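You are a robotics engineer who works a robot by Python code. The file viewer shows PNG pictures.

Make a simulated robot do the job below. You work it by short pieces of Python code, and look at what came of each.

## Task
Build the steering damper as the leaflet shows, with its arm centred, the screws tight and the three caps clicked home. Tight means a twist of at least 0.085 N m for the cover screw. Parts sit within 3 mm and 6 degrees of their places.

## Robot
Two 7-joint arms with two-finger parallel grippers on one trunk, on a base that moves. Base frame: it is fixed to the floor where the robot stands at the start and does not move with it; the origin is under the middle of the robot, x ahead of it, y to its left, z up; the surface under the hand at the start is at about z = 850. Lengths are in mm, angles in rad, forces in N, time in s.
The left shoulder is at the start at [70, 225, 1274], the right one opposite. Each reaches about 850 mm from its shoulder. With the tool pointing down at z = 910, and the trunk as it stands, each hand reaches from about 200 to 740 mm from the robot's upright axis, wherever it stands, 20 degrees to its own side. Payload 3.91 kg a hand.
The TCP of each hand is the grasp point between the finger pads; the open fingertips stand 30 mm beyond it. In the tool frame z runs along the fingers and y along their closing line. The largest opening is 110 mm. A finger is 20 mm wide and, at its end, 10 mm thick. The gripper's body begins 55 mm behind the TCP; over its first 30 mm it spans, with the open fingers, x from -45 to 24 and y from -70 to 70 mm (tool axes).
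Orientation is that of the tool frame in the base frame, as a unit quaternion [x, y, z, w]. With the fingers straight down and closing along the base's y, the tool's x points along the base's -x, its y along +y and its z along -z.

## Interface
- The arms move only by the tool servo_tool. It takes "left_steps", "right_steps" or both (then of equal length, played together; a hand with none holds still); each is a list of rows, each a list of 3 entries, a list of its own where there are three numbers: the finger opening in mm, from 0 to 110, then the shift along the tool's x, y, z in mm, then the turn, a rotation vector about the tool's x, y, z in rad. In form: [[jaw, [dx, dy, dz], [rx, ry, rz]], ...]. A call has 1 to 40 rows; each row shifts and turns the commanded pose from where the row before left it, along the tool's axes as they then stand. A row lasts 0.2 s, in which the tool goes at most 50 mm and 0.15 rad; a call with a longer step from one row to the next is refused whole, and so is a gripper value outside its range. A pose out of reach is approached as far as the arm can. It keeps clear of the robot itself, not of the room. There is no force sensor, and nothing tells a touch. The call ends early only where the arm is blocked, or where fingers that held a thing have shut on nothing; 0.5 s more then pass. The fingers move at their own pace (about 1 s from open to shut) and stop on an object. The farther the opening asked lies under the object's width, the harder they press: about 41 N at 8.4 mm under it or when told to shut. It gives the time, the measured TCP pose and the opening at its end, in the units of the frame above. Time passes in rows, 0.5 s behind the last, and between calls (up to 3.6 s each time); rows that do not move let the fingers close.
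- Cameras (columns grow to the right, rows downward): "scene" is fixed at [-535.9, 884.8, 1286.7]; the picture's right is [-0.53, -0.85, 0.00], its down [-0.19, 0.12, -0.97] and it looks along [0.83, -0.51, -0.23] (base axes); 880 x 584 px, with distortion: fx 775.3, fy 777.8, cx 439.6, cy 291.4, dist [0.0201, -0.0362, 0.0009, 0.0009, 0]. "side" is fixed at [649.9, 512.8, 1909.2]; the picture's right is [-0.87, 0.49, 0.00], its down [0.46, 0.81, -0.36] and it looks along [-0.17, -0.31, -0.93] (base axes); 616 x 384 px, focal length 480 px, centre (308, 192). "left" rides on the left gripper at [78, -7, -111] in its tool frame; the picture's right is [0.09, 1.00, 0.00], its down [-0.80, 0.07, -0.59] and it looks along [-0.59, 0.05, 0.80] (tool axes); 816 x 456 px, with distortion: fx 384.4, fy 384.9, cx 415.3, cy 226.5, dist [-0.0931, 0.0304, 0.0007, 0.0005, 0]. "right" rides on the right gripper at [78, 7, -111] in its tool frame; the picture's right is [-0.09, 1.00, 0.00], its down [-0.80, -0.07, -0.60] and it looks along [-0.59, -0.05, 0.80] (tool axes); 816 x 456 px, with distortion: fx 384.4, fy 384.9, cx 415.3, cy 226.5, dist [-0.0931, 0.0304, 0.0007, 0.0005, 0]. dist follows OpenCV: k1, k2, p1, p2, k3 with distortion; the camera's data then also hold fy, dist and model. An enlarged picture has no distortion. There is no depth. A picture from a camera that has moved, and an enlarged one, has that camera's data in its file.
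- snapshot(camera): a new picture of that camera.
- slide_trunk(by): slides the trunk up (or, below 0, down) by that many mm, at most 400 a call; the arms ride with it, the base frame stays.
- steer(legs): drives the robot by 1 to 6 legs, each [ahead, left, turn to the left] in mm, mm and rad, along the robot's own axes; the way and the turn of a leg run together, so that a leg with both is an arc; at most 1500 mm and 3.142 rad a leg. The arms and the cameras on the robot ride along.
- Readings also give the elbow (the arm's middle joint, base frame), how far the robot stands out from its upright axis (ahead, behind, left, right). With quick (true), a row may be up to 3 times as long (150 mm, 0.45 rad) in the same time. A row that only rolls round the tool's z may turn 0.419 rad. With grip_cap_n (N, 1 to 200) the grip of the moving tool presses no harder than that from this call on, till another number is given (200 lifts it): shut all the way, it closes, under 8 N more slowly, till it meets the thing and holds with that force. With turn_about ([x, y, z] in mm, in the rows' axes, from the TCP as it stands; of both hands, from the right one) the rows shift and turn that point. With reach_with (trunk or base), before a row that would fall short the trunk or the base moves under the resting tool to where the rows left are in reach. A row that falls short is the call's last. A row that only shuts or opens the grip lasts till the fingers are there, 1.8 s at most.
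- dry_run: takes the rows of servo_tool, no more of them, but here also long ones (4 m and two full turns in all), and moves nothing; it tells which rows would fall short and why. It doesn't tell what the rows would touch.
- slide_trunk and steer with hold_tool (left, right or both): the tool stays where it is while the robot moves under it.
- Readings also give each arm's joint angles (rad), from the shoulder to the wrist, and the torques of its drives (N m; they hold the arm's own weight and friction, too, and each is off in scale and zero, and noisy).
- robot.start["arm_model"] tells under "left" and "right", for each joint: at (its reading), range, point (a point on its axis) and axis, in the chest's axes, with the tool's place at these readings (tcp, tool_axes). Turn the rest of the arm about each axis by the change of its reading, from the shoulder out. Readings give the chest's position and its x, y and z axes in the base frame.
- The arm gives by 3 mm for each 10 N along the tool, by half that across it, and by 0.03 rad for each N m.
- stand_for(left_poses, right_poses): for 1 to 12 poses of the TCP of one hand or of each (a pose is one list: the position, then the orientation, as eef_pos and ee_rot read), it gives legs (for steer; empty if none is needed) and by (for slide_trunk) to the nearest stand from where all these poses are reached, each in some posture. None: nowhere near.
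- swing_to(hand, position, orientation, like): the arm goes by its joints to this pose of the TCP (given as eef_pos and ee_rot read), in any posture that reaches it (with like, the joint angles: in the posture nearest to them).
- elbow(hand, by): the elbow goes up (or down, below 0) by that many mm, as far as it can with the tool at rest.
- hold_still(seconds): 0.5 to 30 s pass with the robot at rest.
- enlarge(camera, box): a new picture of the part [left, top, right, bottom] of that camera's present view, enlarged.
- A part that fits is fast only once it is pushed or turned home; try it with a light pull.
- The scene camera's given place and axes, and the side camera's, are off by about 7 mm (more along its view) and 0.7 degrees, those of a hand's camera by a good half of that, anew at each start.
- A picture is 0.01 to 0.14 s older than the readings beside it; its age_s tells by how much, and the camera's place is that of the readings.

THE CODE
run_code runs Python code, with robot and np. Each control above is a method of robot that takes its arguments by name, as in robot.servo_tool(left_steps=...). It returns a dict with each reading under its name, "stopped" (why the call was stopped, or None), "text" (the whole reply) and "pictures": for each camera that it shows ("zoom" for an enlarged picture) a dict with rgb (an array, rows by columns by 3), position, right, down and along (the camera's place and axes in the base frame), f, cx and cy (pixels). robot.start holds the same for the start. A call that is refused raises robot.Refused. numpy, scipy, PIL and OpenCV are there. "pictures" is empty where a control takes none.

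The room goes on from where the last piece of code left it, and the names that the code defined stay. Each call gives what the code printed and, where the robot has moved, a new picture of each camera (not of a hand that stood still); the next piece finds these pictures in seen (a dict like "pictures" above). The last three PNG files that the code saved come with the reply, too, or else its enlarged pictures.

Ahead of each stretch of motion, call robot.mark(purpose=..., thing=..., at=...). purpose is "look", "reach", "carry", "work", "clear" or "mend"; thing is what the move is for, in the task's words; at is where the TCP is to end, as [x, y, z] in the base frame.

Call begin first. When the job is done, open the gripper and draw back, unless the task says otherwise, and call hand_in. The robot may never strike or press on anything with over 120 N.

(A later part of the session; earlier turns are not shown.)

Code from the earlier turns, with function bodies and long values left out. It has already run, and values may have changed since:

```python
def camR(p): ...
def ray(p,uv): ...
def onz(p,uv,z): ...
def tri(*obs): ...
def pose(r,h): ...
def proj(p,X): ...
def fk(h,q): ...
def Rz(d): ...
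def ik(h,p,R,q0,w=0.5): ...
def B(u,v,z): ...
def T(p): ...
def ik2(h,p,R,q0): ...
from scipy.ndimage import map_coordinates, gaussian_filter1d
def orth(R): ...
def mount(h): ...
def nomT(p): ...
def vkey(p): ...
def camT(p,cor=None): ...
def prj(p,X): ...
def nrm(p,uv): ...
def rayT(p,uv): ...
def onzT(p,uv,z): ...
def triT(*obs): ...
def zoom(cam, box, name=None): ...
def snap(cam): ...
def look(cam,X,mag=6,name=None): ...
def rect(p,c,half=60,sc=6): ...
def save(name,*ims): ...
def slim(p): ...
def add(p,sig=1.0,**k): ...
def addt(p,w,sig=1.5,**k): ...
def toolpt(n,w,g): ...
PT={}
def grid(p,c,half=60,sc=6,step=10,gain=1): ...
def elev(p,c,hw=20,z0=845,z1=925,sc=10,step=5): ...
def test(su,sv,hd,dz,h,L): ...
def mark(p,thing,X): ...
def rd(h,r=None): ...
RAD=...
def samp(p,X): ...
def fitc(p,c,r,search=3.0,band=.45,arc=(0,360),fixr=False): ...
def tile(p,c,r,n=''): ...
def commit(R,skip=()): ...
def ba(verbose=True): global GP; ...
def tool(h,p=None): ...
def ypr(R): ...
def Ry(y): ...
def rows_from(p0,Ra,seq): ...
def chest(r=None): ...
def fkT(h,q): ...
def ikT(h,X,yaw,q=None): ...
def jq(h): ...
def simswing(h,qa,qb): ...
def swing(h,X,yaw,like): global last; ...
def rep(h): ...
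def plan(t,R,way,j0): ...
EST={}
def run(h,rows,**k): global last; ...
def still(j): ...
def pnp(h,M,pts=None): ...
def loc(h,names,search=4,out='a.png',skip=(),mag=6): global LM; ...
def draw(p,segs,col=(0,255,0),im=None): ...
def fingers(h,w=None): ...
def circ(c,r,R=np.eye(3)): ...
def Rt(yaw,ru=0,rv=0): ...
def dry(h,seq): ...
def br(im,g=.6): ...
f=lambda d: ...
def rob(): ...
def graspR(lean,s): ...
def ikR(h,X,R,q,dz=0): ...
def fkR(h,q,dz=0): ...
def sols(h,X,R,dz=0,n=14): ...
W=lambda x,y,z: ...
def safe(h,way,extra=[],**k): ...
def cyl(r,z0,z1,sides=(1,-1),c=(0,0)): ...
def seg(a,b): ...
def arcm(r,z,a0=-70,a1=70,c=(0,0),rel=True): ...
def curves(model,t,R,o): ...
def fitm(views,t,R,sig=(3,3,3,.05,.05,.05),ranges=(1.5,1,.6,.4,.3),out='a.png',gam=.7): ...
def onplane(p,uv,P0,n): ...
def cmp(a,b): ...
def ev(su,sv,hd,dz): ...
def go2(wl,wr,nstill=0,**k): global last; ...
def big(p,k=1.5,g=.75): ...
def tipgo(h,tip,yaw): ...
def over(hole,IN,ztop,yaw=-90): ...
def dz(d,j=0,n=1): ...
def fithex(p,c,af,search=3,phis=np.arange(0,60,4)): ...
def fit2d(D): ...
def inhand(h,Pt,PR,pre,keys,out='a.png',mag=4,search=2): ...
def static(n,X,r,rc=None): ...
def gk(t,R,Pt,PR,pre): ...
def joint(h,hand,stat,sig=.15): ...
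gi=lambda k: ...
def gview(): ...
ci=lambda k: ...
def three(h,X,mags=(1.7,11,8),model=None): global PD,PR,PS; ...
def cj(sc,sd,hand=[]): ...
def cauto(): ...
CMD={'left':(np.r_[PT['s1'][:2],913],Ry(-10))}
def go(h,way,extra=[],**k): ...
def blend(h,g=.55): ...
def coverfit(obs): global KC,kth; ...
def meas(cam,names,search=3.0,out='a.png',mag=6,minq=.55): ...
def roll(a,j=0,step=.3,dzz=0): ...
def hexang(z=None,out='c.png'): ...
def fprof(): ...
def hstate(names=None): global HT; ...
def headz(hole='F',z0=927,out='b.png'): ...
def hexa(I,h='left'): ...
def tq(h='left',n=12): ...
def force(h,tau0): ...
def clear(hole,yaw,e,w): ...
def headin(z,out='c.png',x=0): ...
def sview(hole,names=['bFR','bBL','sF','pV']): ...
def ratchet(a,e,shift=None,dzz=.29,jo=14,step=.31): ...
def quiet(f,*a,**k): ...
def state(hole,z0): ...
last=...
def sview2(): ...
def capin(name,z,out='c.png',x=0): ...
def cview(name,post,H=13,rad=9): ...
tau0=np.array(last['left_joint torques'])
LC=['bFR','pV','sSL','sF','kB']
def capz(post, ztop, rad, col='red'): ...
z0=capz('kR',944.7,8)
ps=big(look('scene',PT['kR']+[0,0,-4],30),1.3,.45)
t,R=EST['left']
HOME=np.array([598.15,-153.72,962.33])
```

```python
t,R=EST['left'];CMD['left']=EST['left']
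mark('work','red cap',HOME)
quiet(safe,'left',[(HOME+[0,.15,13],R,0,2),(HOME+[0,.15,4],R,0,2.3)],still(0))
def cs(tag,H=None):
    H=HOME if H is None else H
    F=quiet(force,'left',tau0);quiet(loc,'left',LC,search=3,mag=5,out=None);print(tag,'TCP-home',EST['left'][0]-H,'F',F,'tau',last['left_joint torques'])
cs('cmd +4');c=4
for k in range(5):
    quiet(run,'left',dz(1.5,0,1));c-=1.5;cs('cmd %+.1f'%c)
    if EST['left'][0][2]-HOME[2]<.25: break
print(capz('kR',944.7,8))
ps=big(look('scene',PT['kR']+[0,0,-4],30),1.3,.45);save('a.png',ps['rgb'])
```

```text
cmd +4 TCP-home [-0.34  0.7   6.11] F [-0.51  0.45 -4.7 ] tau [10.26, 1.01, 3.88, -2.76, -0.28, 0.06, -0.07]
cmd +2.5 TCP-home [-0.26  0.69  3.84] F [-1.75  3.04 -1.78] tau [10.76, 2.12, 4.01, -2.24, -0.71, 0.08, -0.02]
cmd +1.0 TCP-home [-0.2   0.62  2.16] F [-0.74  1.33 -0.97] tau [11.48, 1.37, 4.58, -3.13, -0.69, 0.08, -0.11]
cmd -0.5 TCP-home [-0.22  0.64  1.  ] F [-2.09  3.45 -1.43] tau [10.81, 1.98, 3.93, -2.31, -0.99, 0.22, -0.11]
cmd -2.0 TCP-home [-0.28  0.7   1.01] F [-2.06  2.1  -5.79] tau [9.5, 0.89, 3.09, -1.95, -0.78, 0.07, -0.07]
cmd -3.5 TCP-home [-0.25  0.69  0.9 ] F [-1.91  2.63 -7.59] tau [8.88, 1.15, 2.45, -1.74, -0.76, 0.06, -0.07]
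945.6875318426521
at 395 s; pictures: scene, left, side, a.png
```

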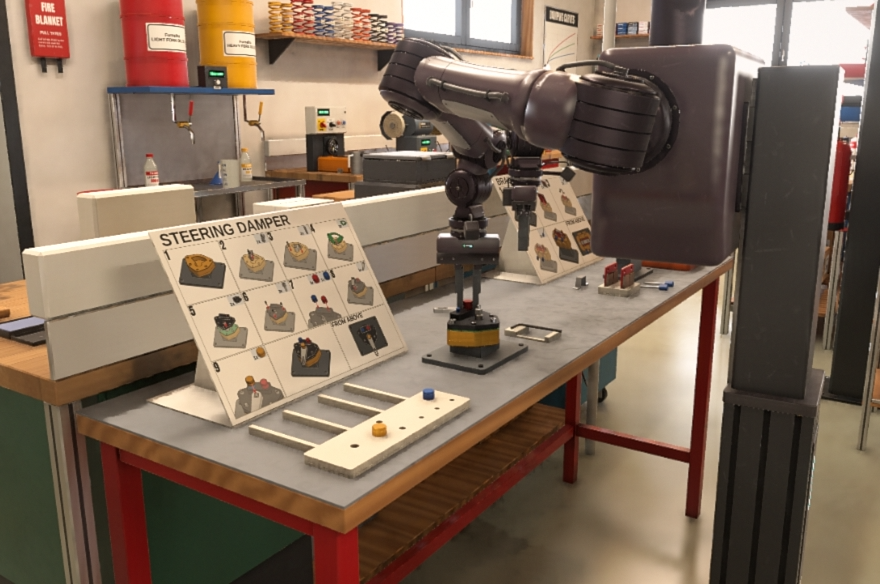

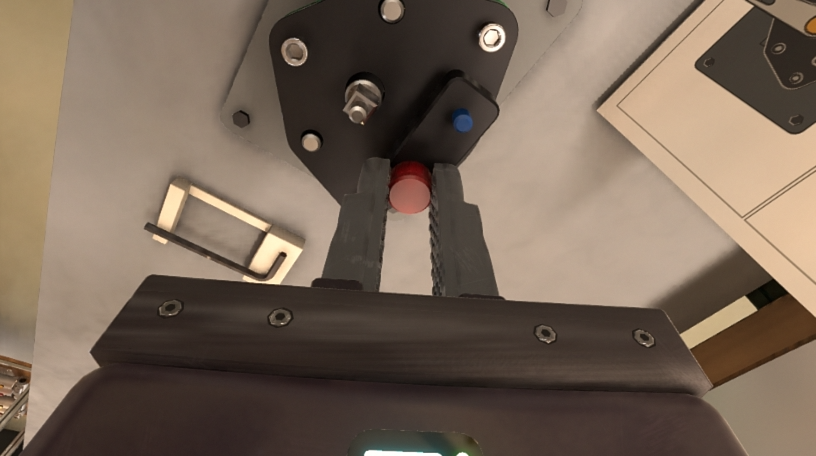

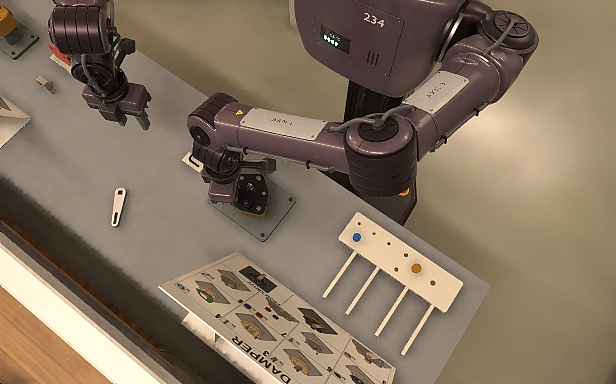

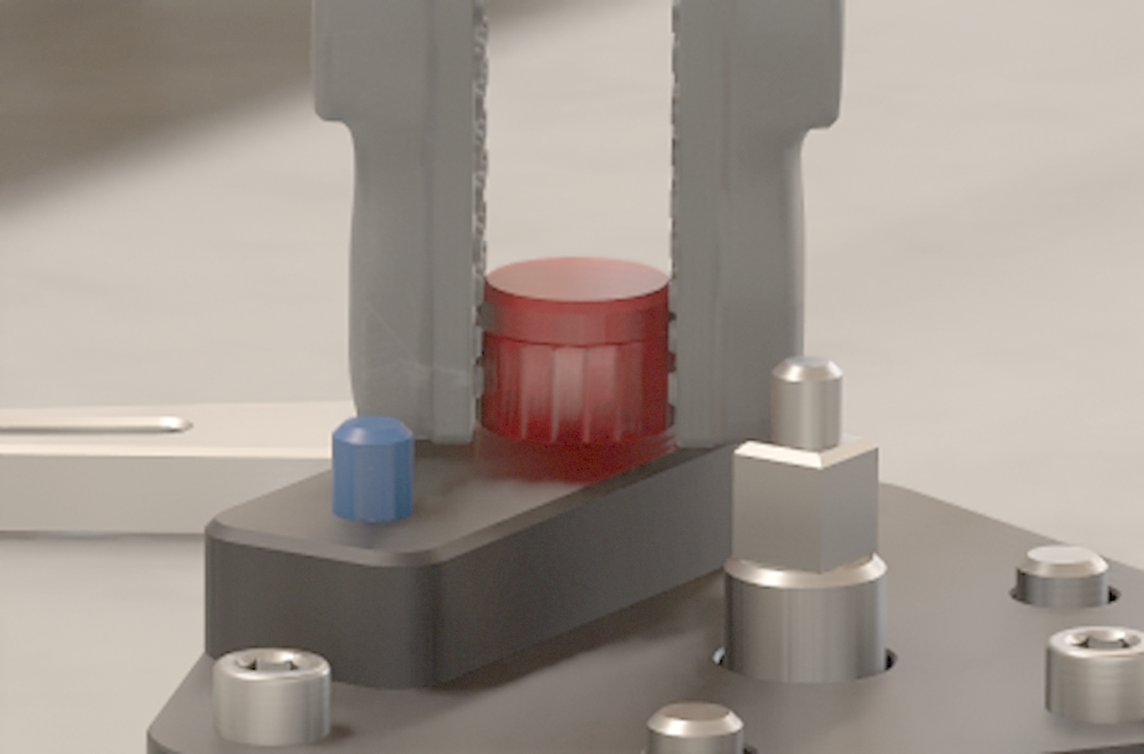

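```python
for k in range(5):
    quiet(run,'left',dz(2.5,0,1));c-=2.5;cs('cmd %+.1f'%c);z=capz('kR',944.7,8);print('   cap top',z)
    if z<945.1 or EST['left'][0][2]-HOME[2]<.1: break
ps=big(look('scene',PT['kR']+[0,0,-4],30),1.3,.45);save('a.png',ps['rgb'])
```

```text
cmd -6.0 TCP-home [-0.05  0.06 -0.09] F [ -2.84   2.62 -10.05] tau [7.83, 0.66, 1.82, -1.02, -0.69, 0.08, -0.06]
   cap top 944.9327011783841
at 395 s; pictures: scene, side, a.png
```

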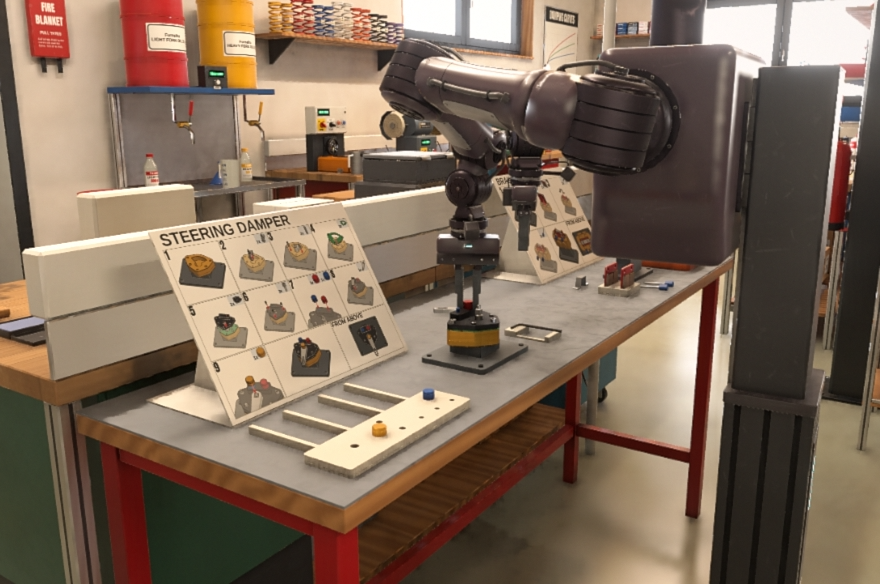

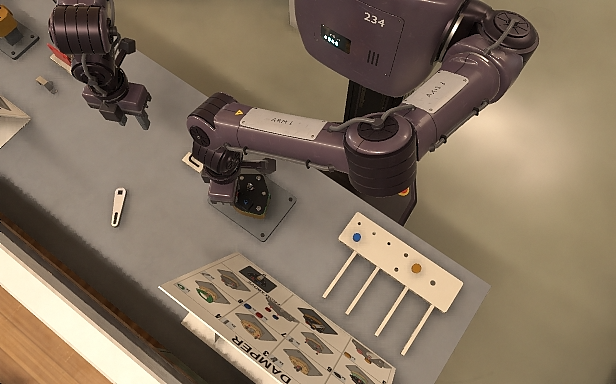

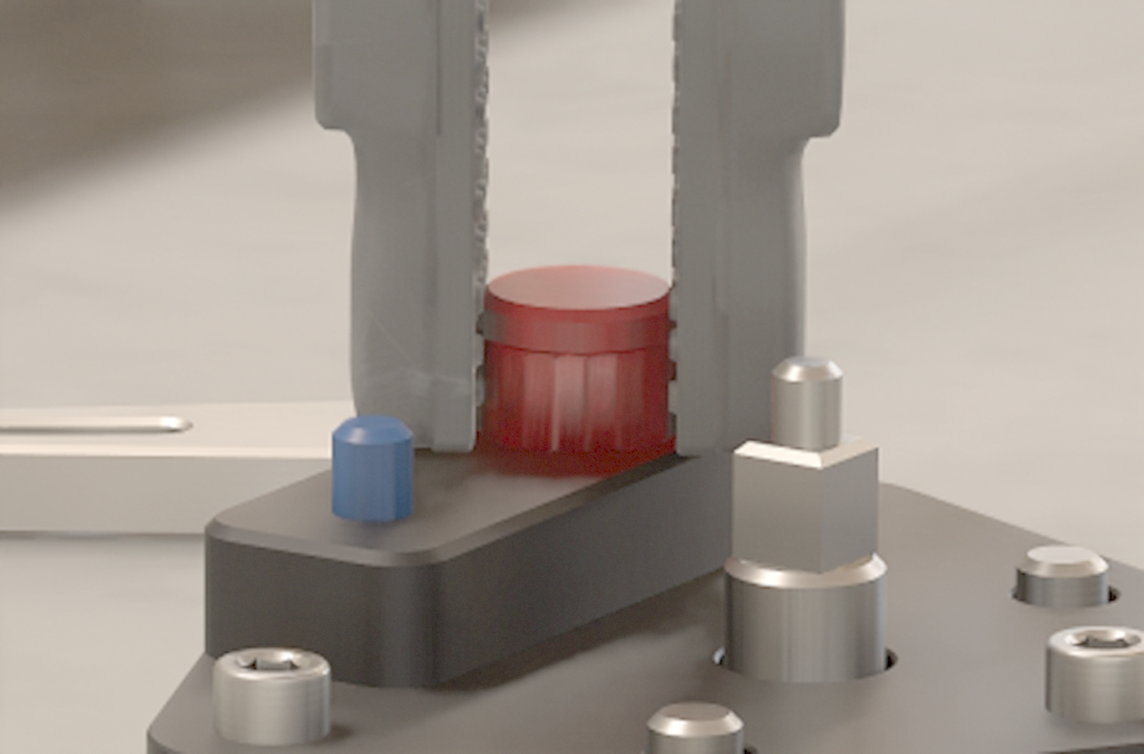

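```python
t,R=EST['left']
mark('clear','red cap',t+[0,0,30])
d=R.T@np.array([.3,-.5,3.8])
quiet(run,'left',[[0.,[float(x)/2 for x in d],[0,0,0]]]*2+still(27));cs('open');print('cap top',capz('kR',944.7,8))
t,R=EST['left'];CMD['left']=EST['left']
PT['redS']=np.r_[597.87,-153.42,944.7];RAD['redS']=8
X=np.r_[PT['blue'][:2],912.]
mark('reach','blue cap',np.r_[X[:2],898])
way=[(t+[0,0,20],R,27,11),(t+[-8,30,34],-60,32,32,14),((530,50,965),-60,32,44,30),((X[0]+2,X[1]-8,930),-60,32,34,20),(X,-60,32,11)]
safe('left',way,still(32)*2)
print('red cap top',capz('kR',944.7,8))
loc('left',['blue','gold','t2'],search=5,mag=5,out='a.png')
t,R=EST['left'];print('blue in tool',R.T@(PT['blue']-t))
ps=big(look('scene',PT['kR']+[0,0,-4],30),1.3,.45);save('b.png',ps['rgb'])
```

```text
open TCP-home [-0.17  0.56 -0.03] F [ 2.31 -0.22 -5.38] tau [10.69, 1.8, 3.84, -3.92, -0.1, -0.26, -0.06]
cap top 944.9357857591929
t=400.7 stopped None left [504.5  110.68 908.9 ] [-60.18  -0.34  -0.31] w 31.4 q [ 1.81  0.72 -2.21  2.2  -1.07 -0.13  1.84] tau [9.7, -1.15, 4.43, 1.39, -0.15, 0.01, 0.01] chest z 1268.8
red cap top 944.9269548851369
blue [-0.63 -0.25] r8.12 q0.59 | 
pnp res mm 0.001 max 0.0
off from expected [-0.5  -3.26 -2.78] [-0.22 -0.27 -0.14]
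TOOL left [502.88 109.35 909.22] [-60.14  -0.27  -0.22] tip [503.02 109.23 879.23]
blue in tool [ 2.77  1.98 33.14]
at 401 s; pictures: scene, left, side, a.png, b.png
```

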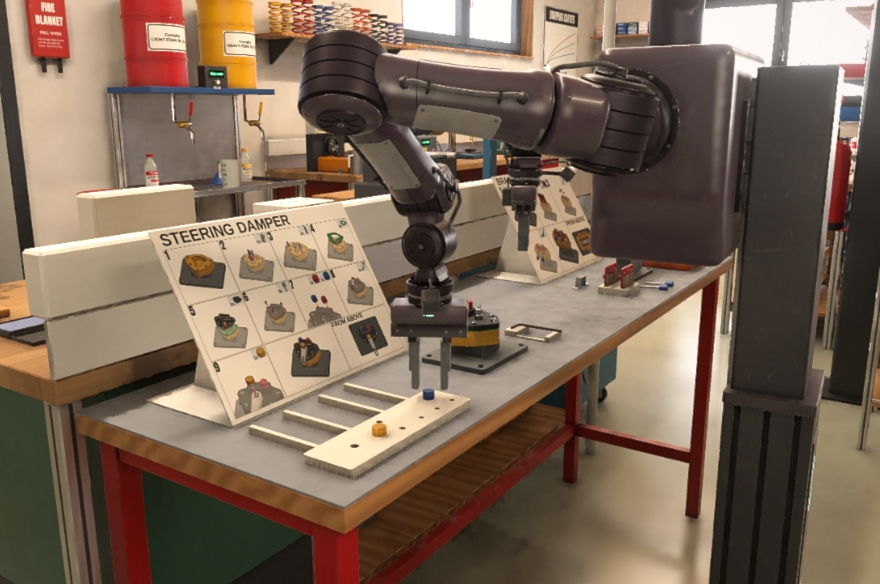

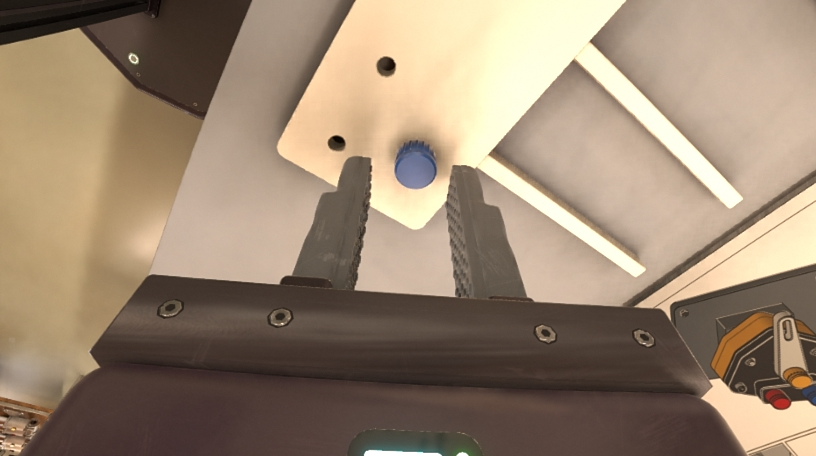

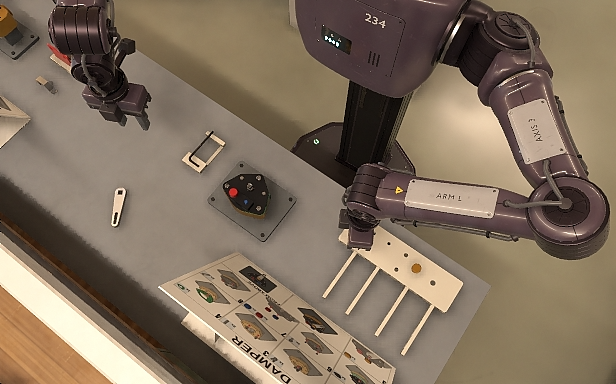

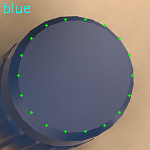

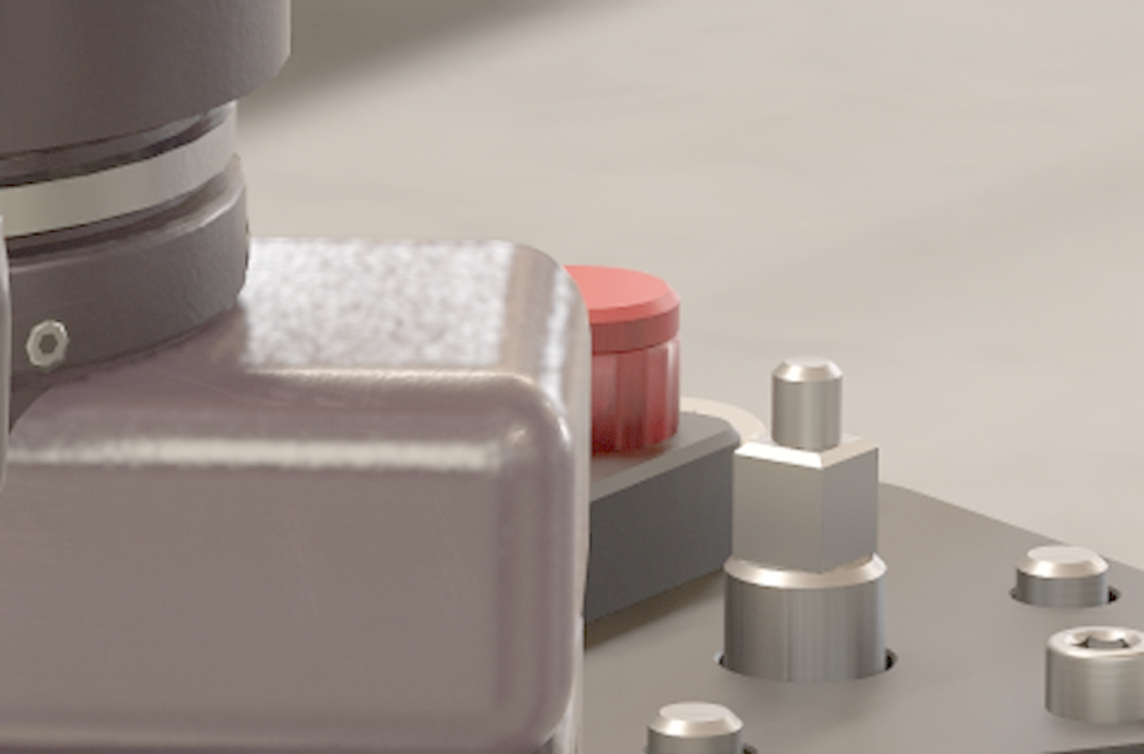

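```python
blend('left',.7)
safe('left',[(np.r_[PT['blue'][:2],897.8],-60,26,4)],still(26)+still(0))
assert 15.5<last['left_gripper_width']<18.5
t,R=tool('left');zc=t[2]-PT['blue'][2];CIN=capin('blue',zc,None)
t=np.r_[CMD['left'][0][:2],t[2]];EST['left']=CMD['left']=(t,Ry(-60))
Xh=over(PT['kB'],CIN,PT['kB'][2]+13+4,-60)
mark('carry','blue cap',over(PT['kB'],CIN,PT['kB'][2]+5,-60))
way=[(t+[1,-4,18],-60,0,12,8),(t+[12,-32,54],-60,0,28,20),((568,-40,995),-60,0,42,30),(Xh+[-2,7,15],-60,0,28,10),(Xh,-60,0,8)]
safe('left',way,still(0)*2)
PT['sSR']=np.r_[PT['hSR'][:2],925.6];RAD['sSR']=4.45
loc('left',['bFR','bBL','pV','sSL','sF'],search=4,mag=5,out='a.png')
CIN=capin('blue',zc,None);cview('blue','kB')
```

```text
t=402.7 stopped None left [504.8  115.61 896.2 ] [-60.07   0.01   0.16] w 16.8 q [ 1.73  0.75 -2.16  2.17 -1.11 -0.16  1.79] tau [9.69, -0.91, 4.66, 1.51, 0.01, -0.03, -0.01] chest z 1262.7
cap in tool [-1.13 -0.11 19.65] r 8.02 q 0.64
t=406.8 stopped None left [ 600.09 -115.17  976.  ] [-60.07   0.01   0.16] w 16.8 q [ 1.81 -0.02 -1.92  1.56 -1.22  0.24  2.03] tau [11.81, 1.4, 5.58, -2.66, 0.03, 0.0, -0.03] chest z 1267.7
bFR [ 0.47 -0.17] r4.36 q0.93 | bBL [-0.14 -0.5 ] r4.36 q0.93 | pV [ 0. -0.] r2.01 q0.79 | sSL [-0.52 -0.37] r4.69 q0.79 | sF [-0.02 -0.24] r4.70 q0.74 | 
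pnp res mm 0.098 max 0.21
off from expected [0.98 3.05 0.62] [ 0.18  0.16 -0.19]
TOOL left [ 598.49 -115.12  977.07] [-60.19   0.16   0.18] tip [ 598.41 -115.03  947.07]
cap in tool [-1.09 -0.08 19.65] r 7.99 q 0.67
cap top [ 598.91 -116.04  957.41] bottom - post top [0.9  3.19 4.62]
at 407 s; pictures: scene, left, side, a.png, b.png, c.png
```

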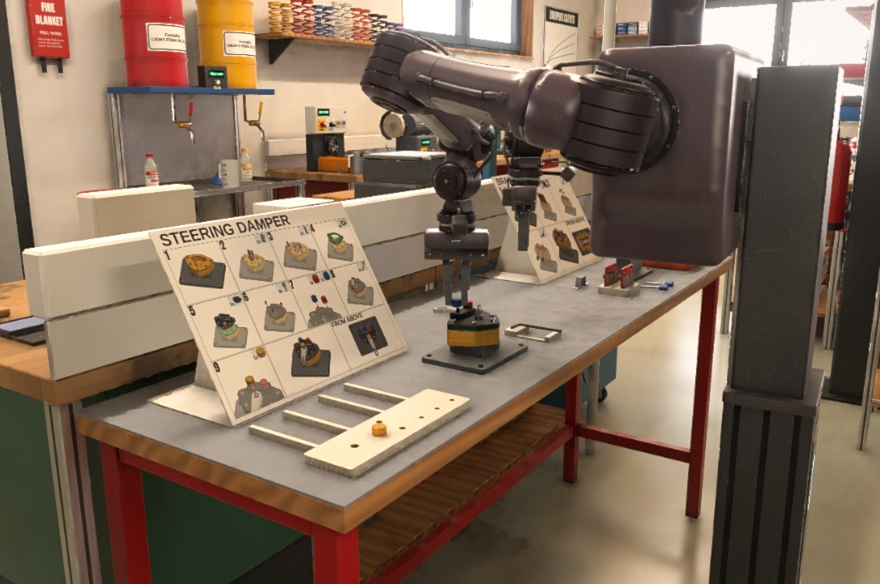

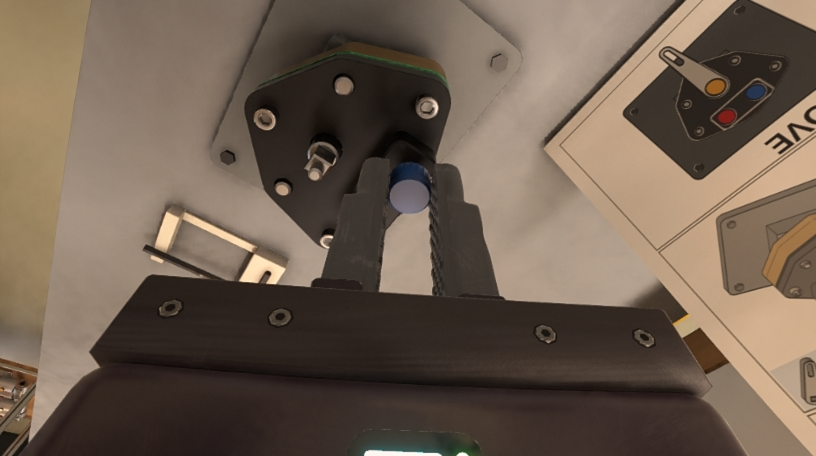

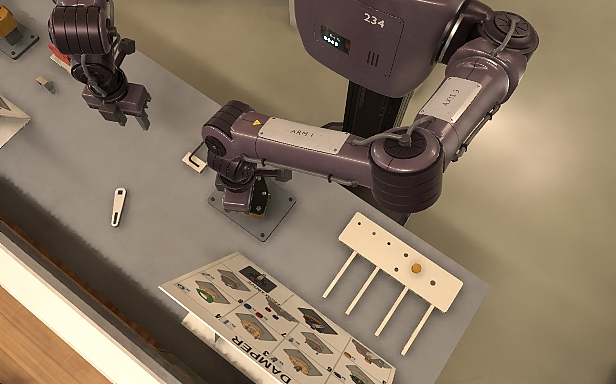

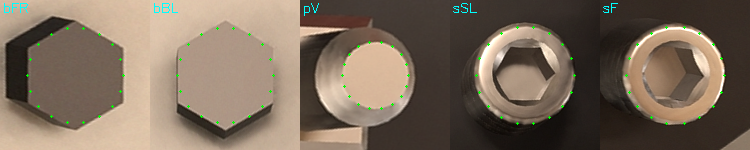

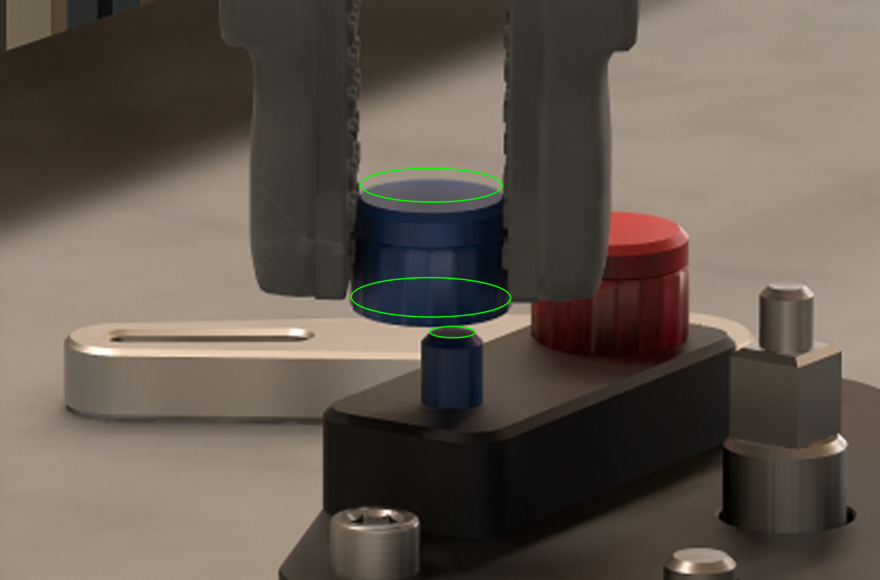

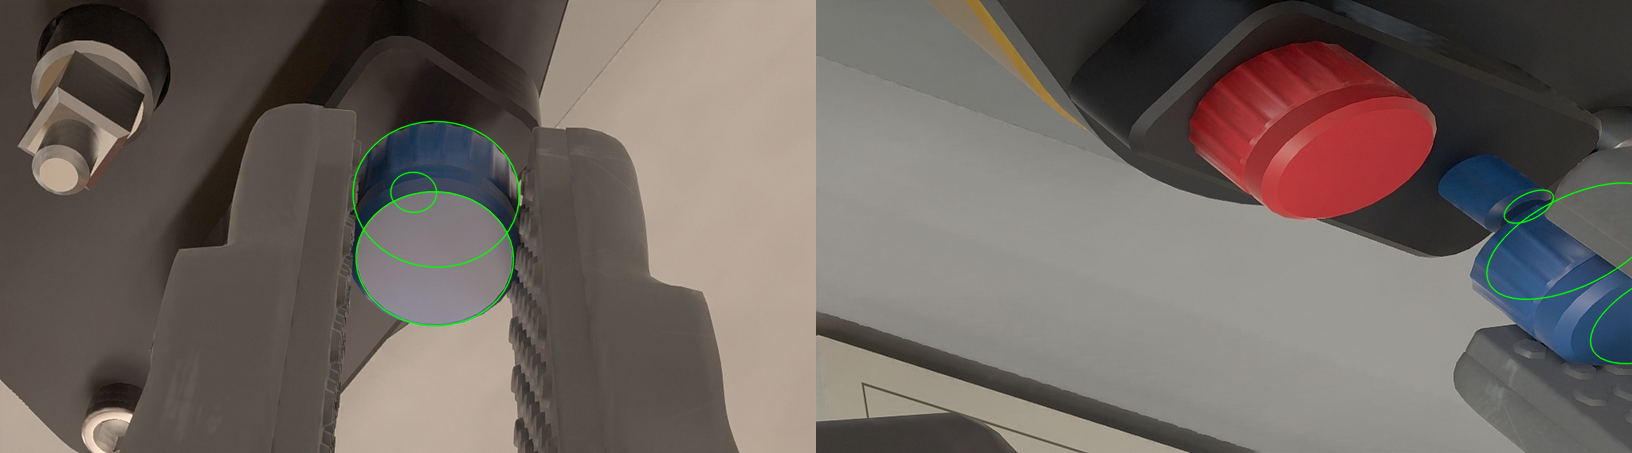

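```python
CIN=capin('blue',21.05,None);LC=['bFR','bBL','pV','sF']
loc('left',LC,search=2,mag=5,out=None)
tg=PT['kB']+[.2,-.15,0];HOME=over(tg,CIN,944.7,-60);print(HOME)
tau0=np.array(last['left_joint torques'])
blend('left',.65)
safe('left',[(HOME+[0,0,9],-60,0,1.6)],still(0)*2)
cs('hover');cview('blue','kB')
```

```text
cap in tool [-1.97 -0.02 21.04] r 8.08 q 0.67
bFR [0.01 0.01] r4.38 q0.94 | bBL [ 0.09 -0.01] r4.37 q0.94 | pV [0.19 0.1 ] r2.02 q0.80 | sF [-0.07 -0.03] r4.72 q0.77 | 
pnp res mm 0.075 max 0.19
off from expected [-0.17 -0.06 -0.01] [ 0.02 -0.06  0.04]
TOOL left [ 598.32 -115.17  977.06] [-60.15   0.1    0.19] tip [ 598.27 -115.07  947.06]
[ 597.21 -117.64  965.74]
t=407.8 stopped None left [ 597.79 -115.86  974.7 ] [-60.07   0.01   0.16] w 16.8 q [ 1.81 -0.03 -1.92  1.56 -1.22  0.24  2.04] tau [12.11, 1.5, 5.52, -2.65, -0.06, 0.01, -0.07] chest z 1267.7
hover TCP-home [ 0.07  1.15 10.21] F [-0.1   0.49  0.69] tau [12.11, 1.5, 5.52, -2.65, -0.06, 0.01, -0.07]
cap top [ 598.2  -118.13  954.9 ] bottom - post top [0.2  1.11 2.1 ]
at 408 s; pictures: scene, side, b.png, c.png
```

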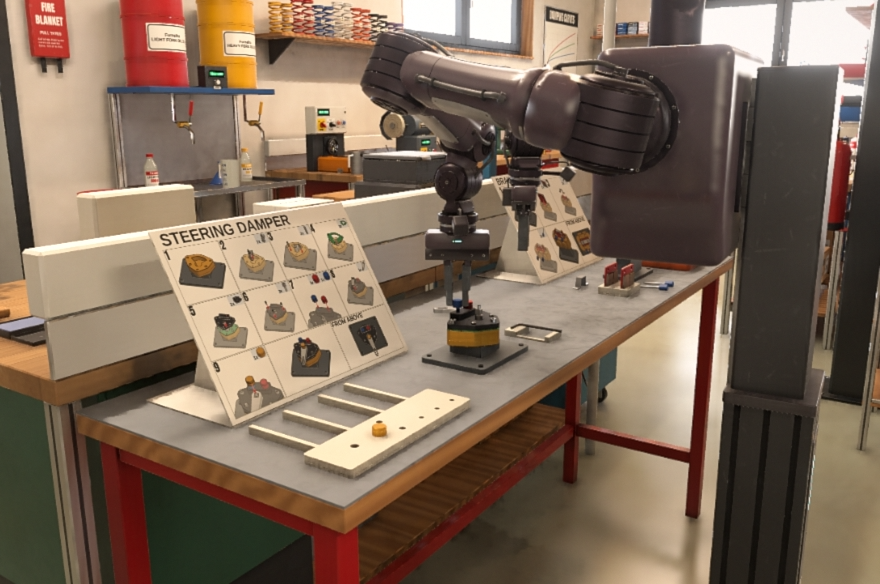

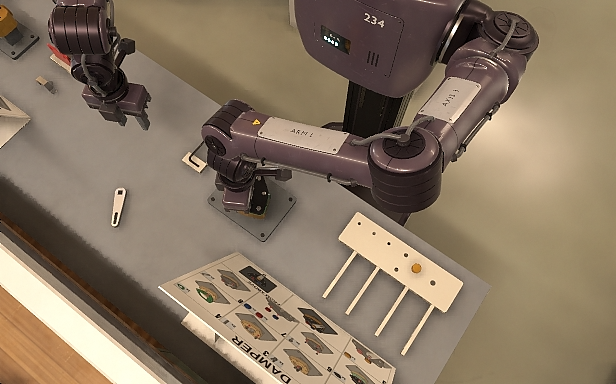

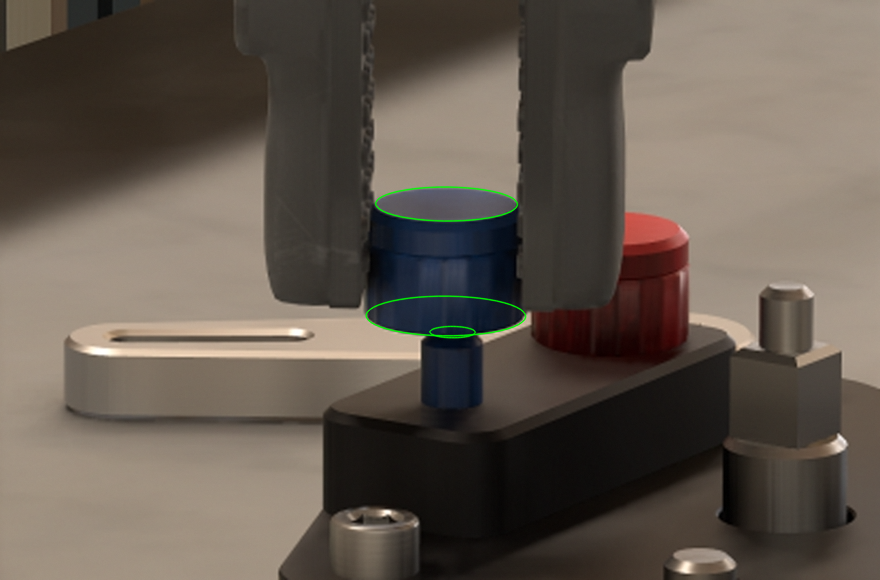

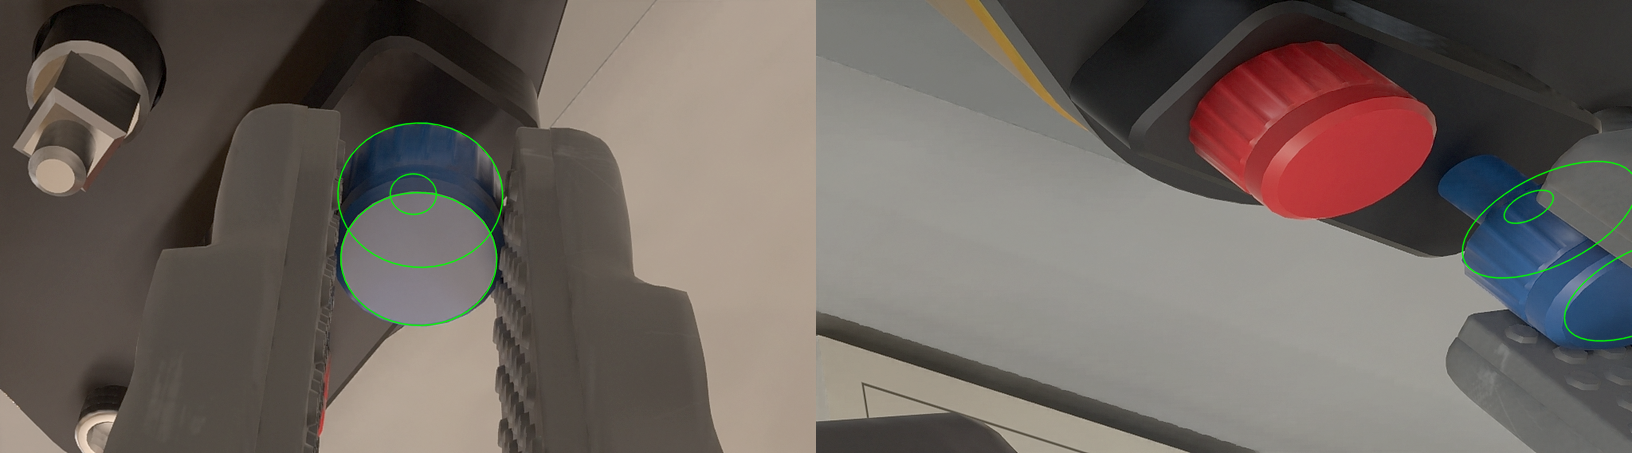

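```python
blend('left',.7)
quiet(safe,'left',[(HOME+[0,0,7.5],-60,0,1.2),(HOME+[0,0,-.5],-60,0,2.7)],still(0));cs('on detent');print(capz('kB',944.7,8))
mark('work','blue cap',HOME)
if EST['left'][0][2]-HOME[2]<2:
    quiet(run,'left',dz(8,0,3)+still(0));cs('pressed');print(capz('kB',944.7,8))
capin('blue',21.05,None)
ps=big(look('scene',PT['kB']+[0,0,-4],24),1.3,.45);save('a.png',ps['rgb'])
```

```text
on detent TCP-home [-0.06 -0.11  1.18] F [-0.4   0.94 -3.23] tau [10.67, 1.3, 4.29, -2.12, -0.16, -0.08, -0.01]
941.7679935459818
pressed TCP-home [-0.25  0.04  0.12] F [  3.1   -3.14 -17.13] tau [6.84, -0.22, 1.71, -2.58, 0.78, -0.38, -0.07]
944.6219997253128
cap in tool [-1.86 -0.05 21.06] r 7.99 q 0.78
at 410 s; pictures: scene, left, side, a.png
```

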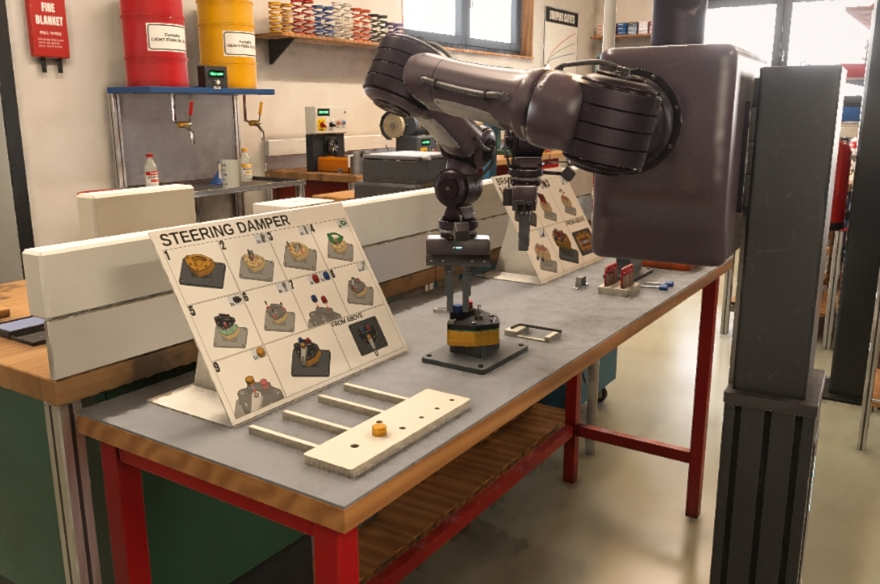

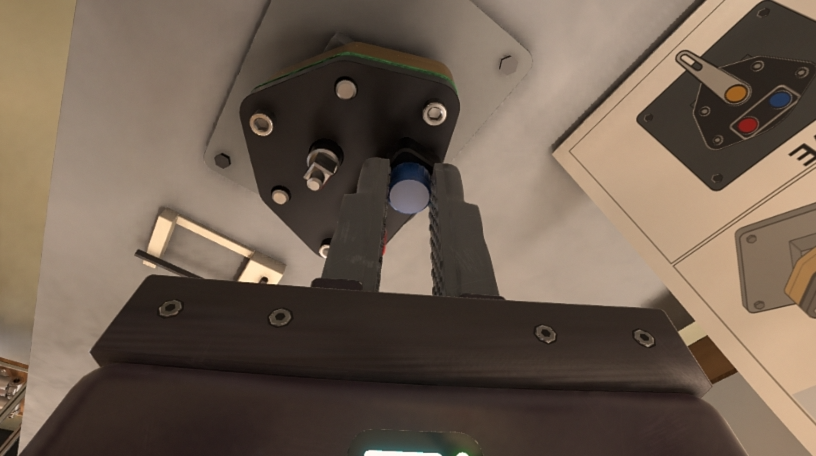

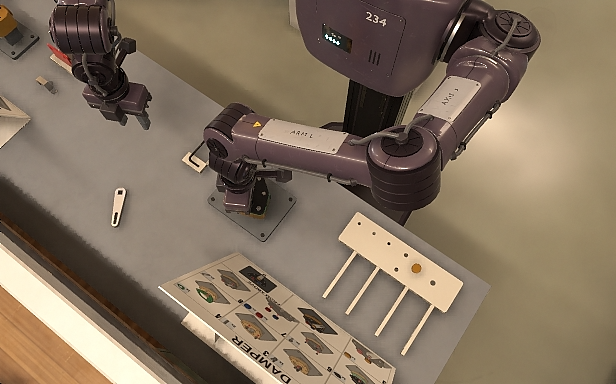

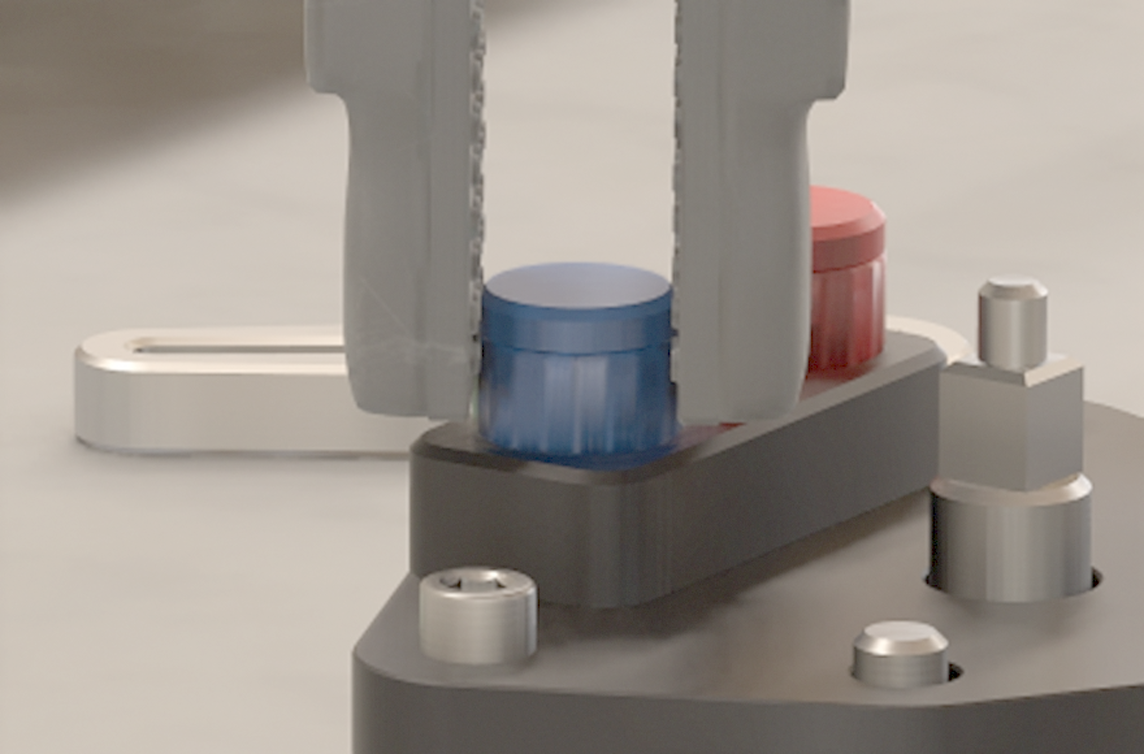

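```python
mark('clear','blue cap',HOME+[0,0,30])
quiet(run,'left',dz(-6.3,0,3)+still(27));cs('open');print('cap top',capz('kB',944.7,8))
ps=big(look('scene',PT['kB']+[0,0,-4],24),1,.45);save('c.png',ps['rgb'])
loc('right',['bFR','bBR','sSR','redS'],search=3,mag=6,out=None)
A0=np.array([766,-375,860.])
pr=look('right',A0,2.5);pd=look('side',A0,7)
save('a.png',pr['rgb']);save('b.png',pd['rgb'])
```

```text
open TCP-home [ 0.29 -0.32 -2.36] F [ 0.16  0.16 -0.02] tau [12.07, 1.25, 5.29, -2.71, 0.05, 0.02, -0.07]
cap top 944.6344740028004
bFR [1.52 0.72] r4.38 q0.91 | bBR [1.63 0.99] r4.40 q0.85 | sSR [1.24 0.91] r4.82 q0.63 | redS [1.3  1.62] r8.01 q0.86 | 
pnp res mm 0.095 max 0.18
off from expected [0.76 0.66 0.61] [-0.17  0.18  0.08]
TOOL right [ 613.73 -397.86 1034.37] [25.03 -0.08 -0.11] tip [ 613.78 -397.91 1004.37]
at 412 s; pictures: scene, left, side, c.png, a.png, b.png
```

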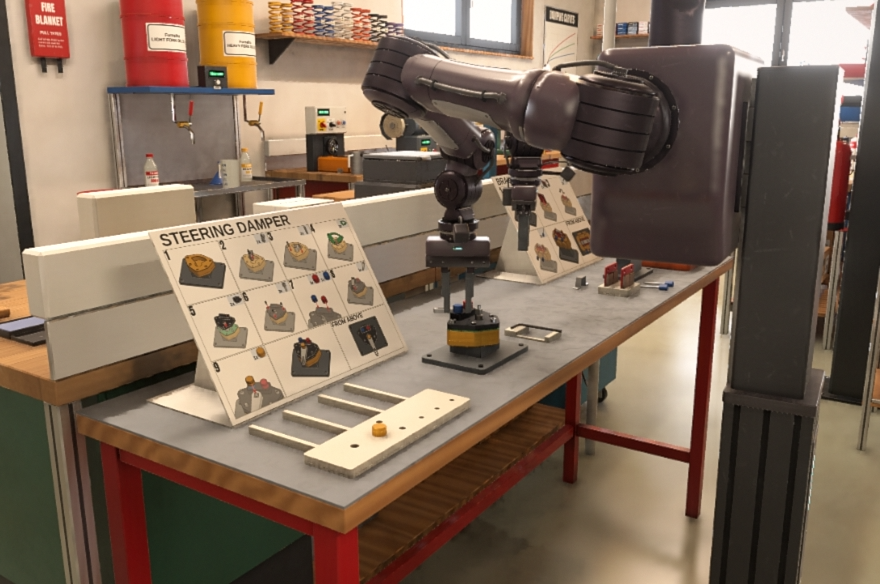

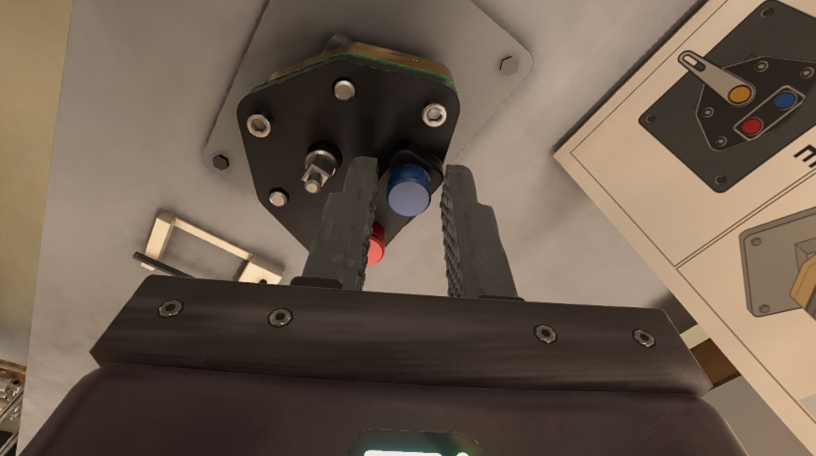

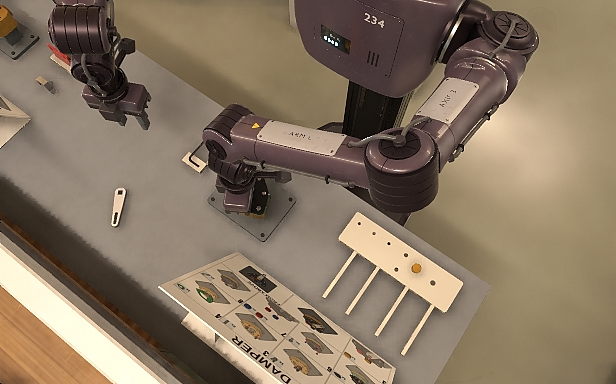

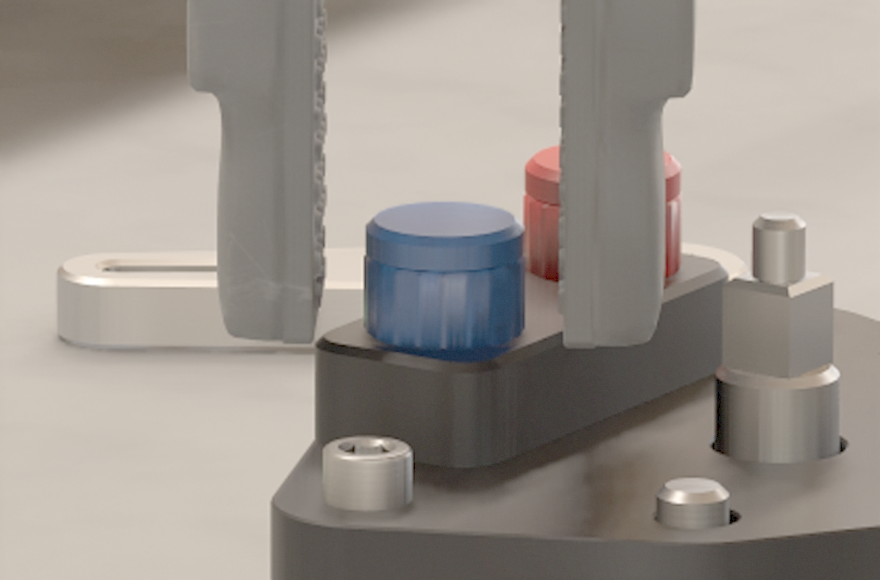

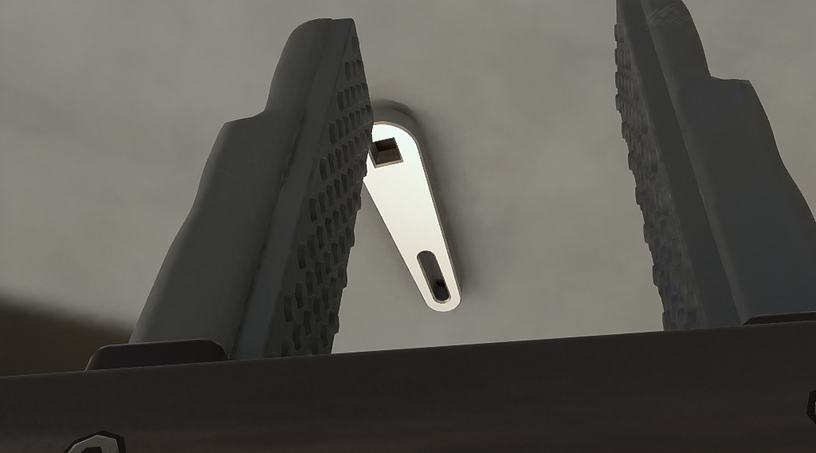

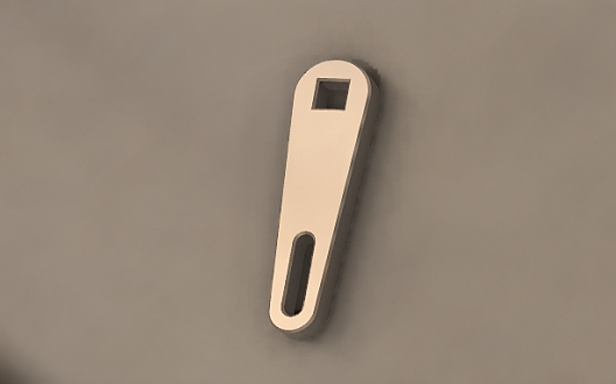

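```python
pr=look('right',A0,5);pd=look('side',A0,7)
save('a.png',grid(pr,A0,55,8),grid(pd,A0,55,8))
# shaft square from the left hand camera
SQ=np.r_[PT['pV'][:2],938.4];pl=look('left',SQ,8);prq=look('right',SQ,10)
save('b.png',br(grid(pl,SQ,10,25,5),.7),br(grid(prq,SQ,10,25,5),.7))
z=zoom('left',[620,0,816,200],'c.png')
```

```text
at 412 s; pictures: a.png, b.png, c.png
```

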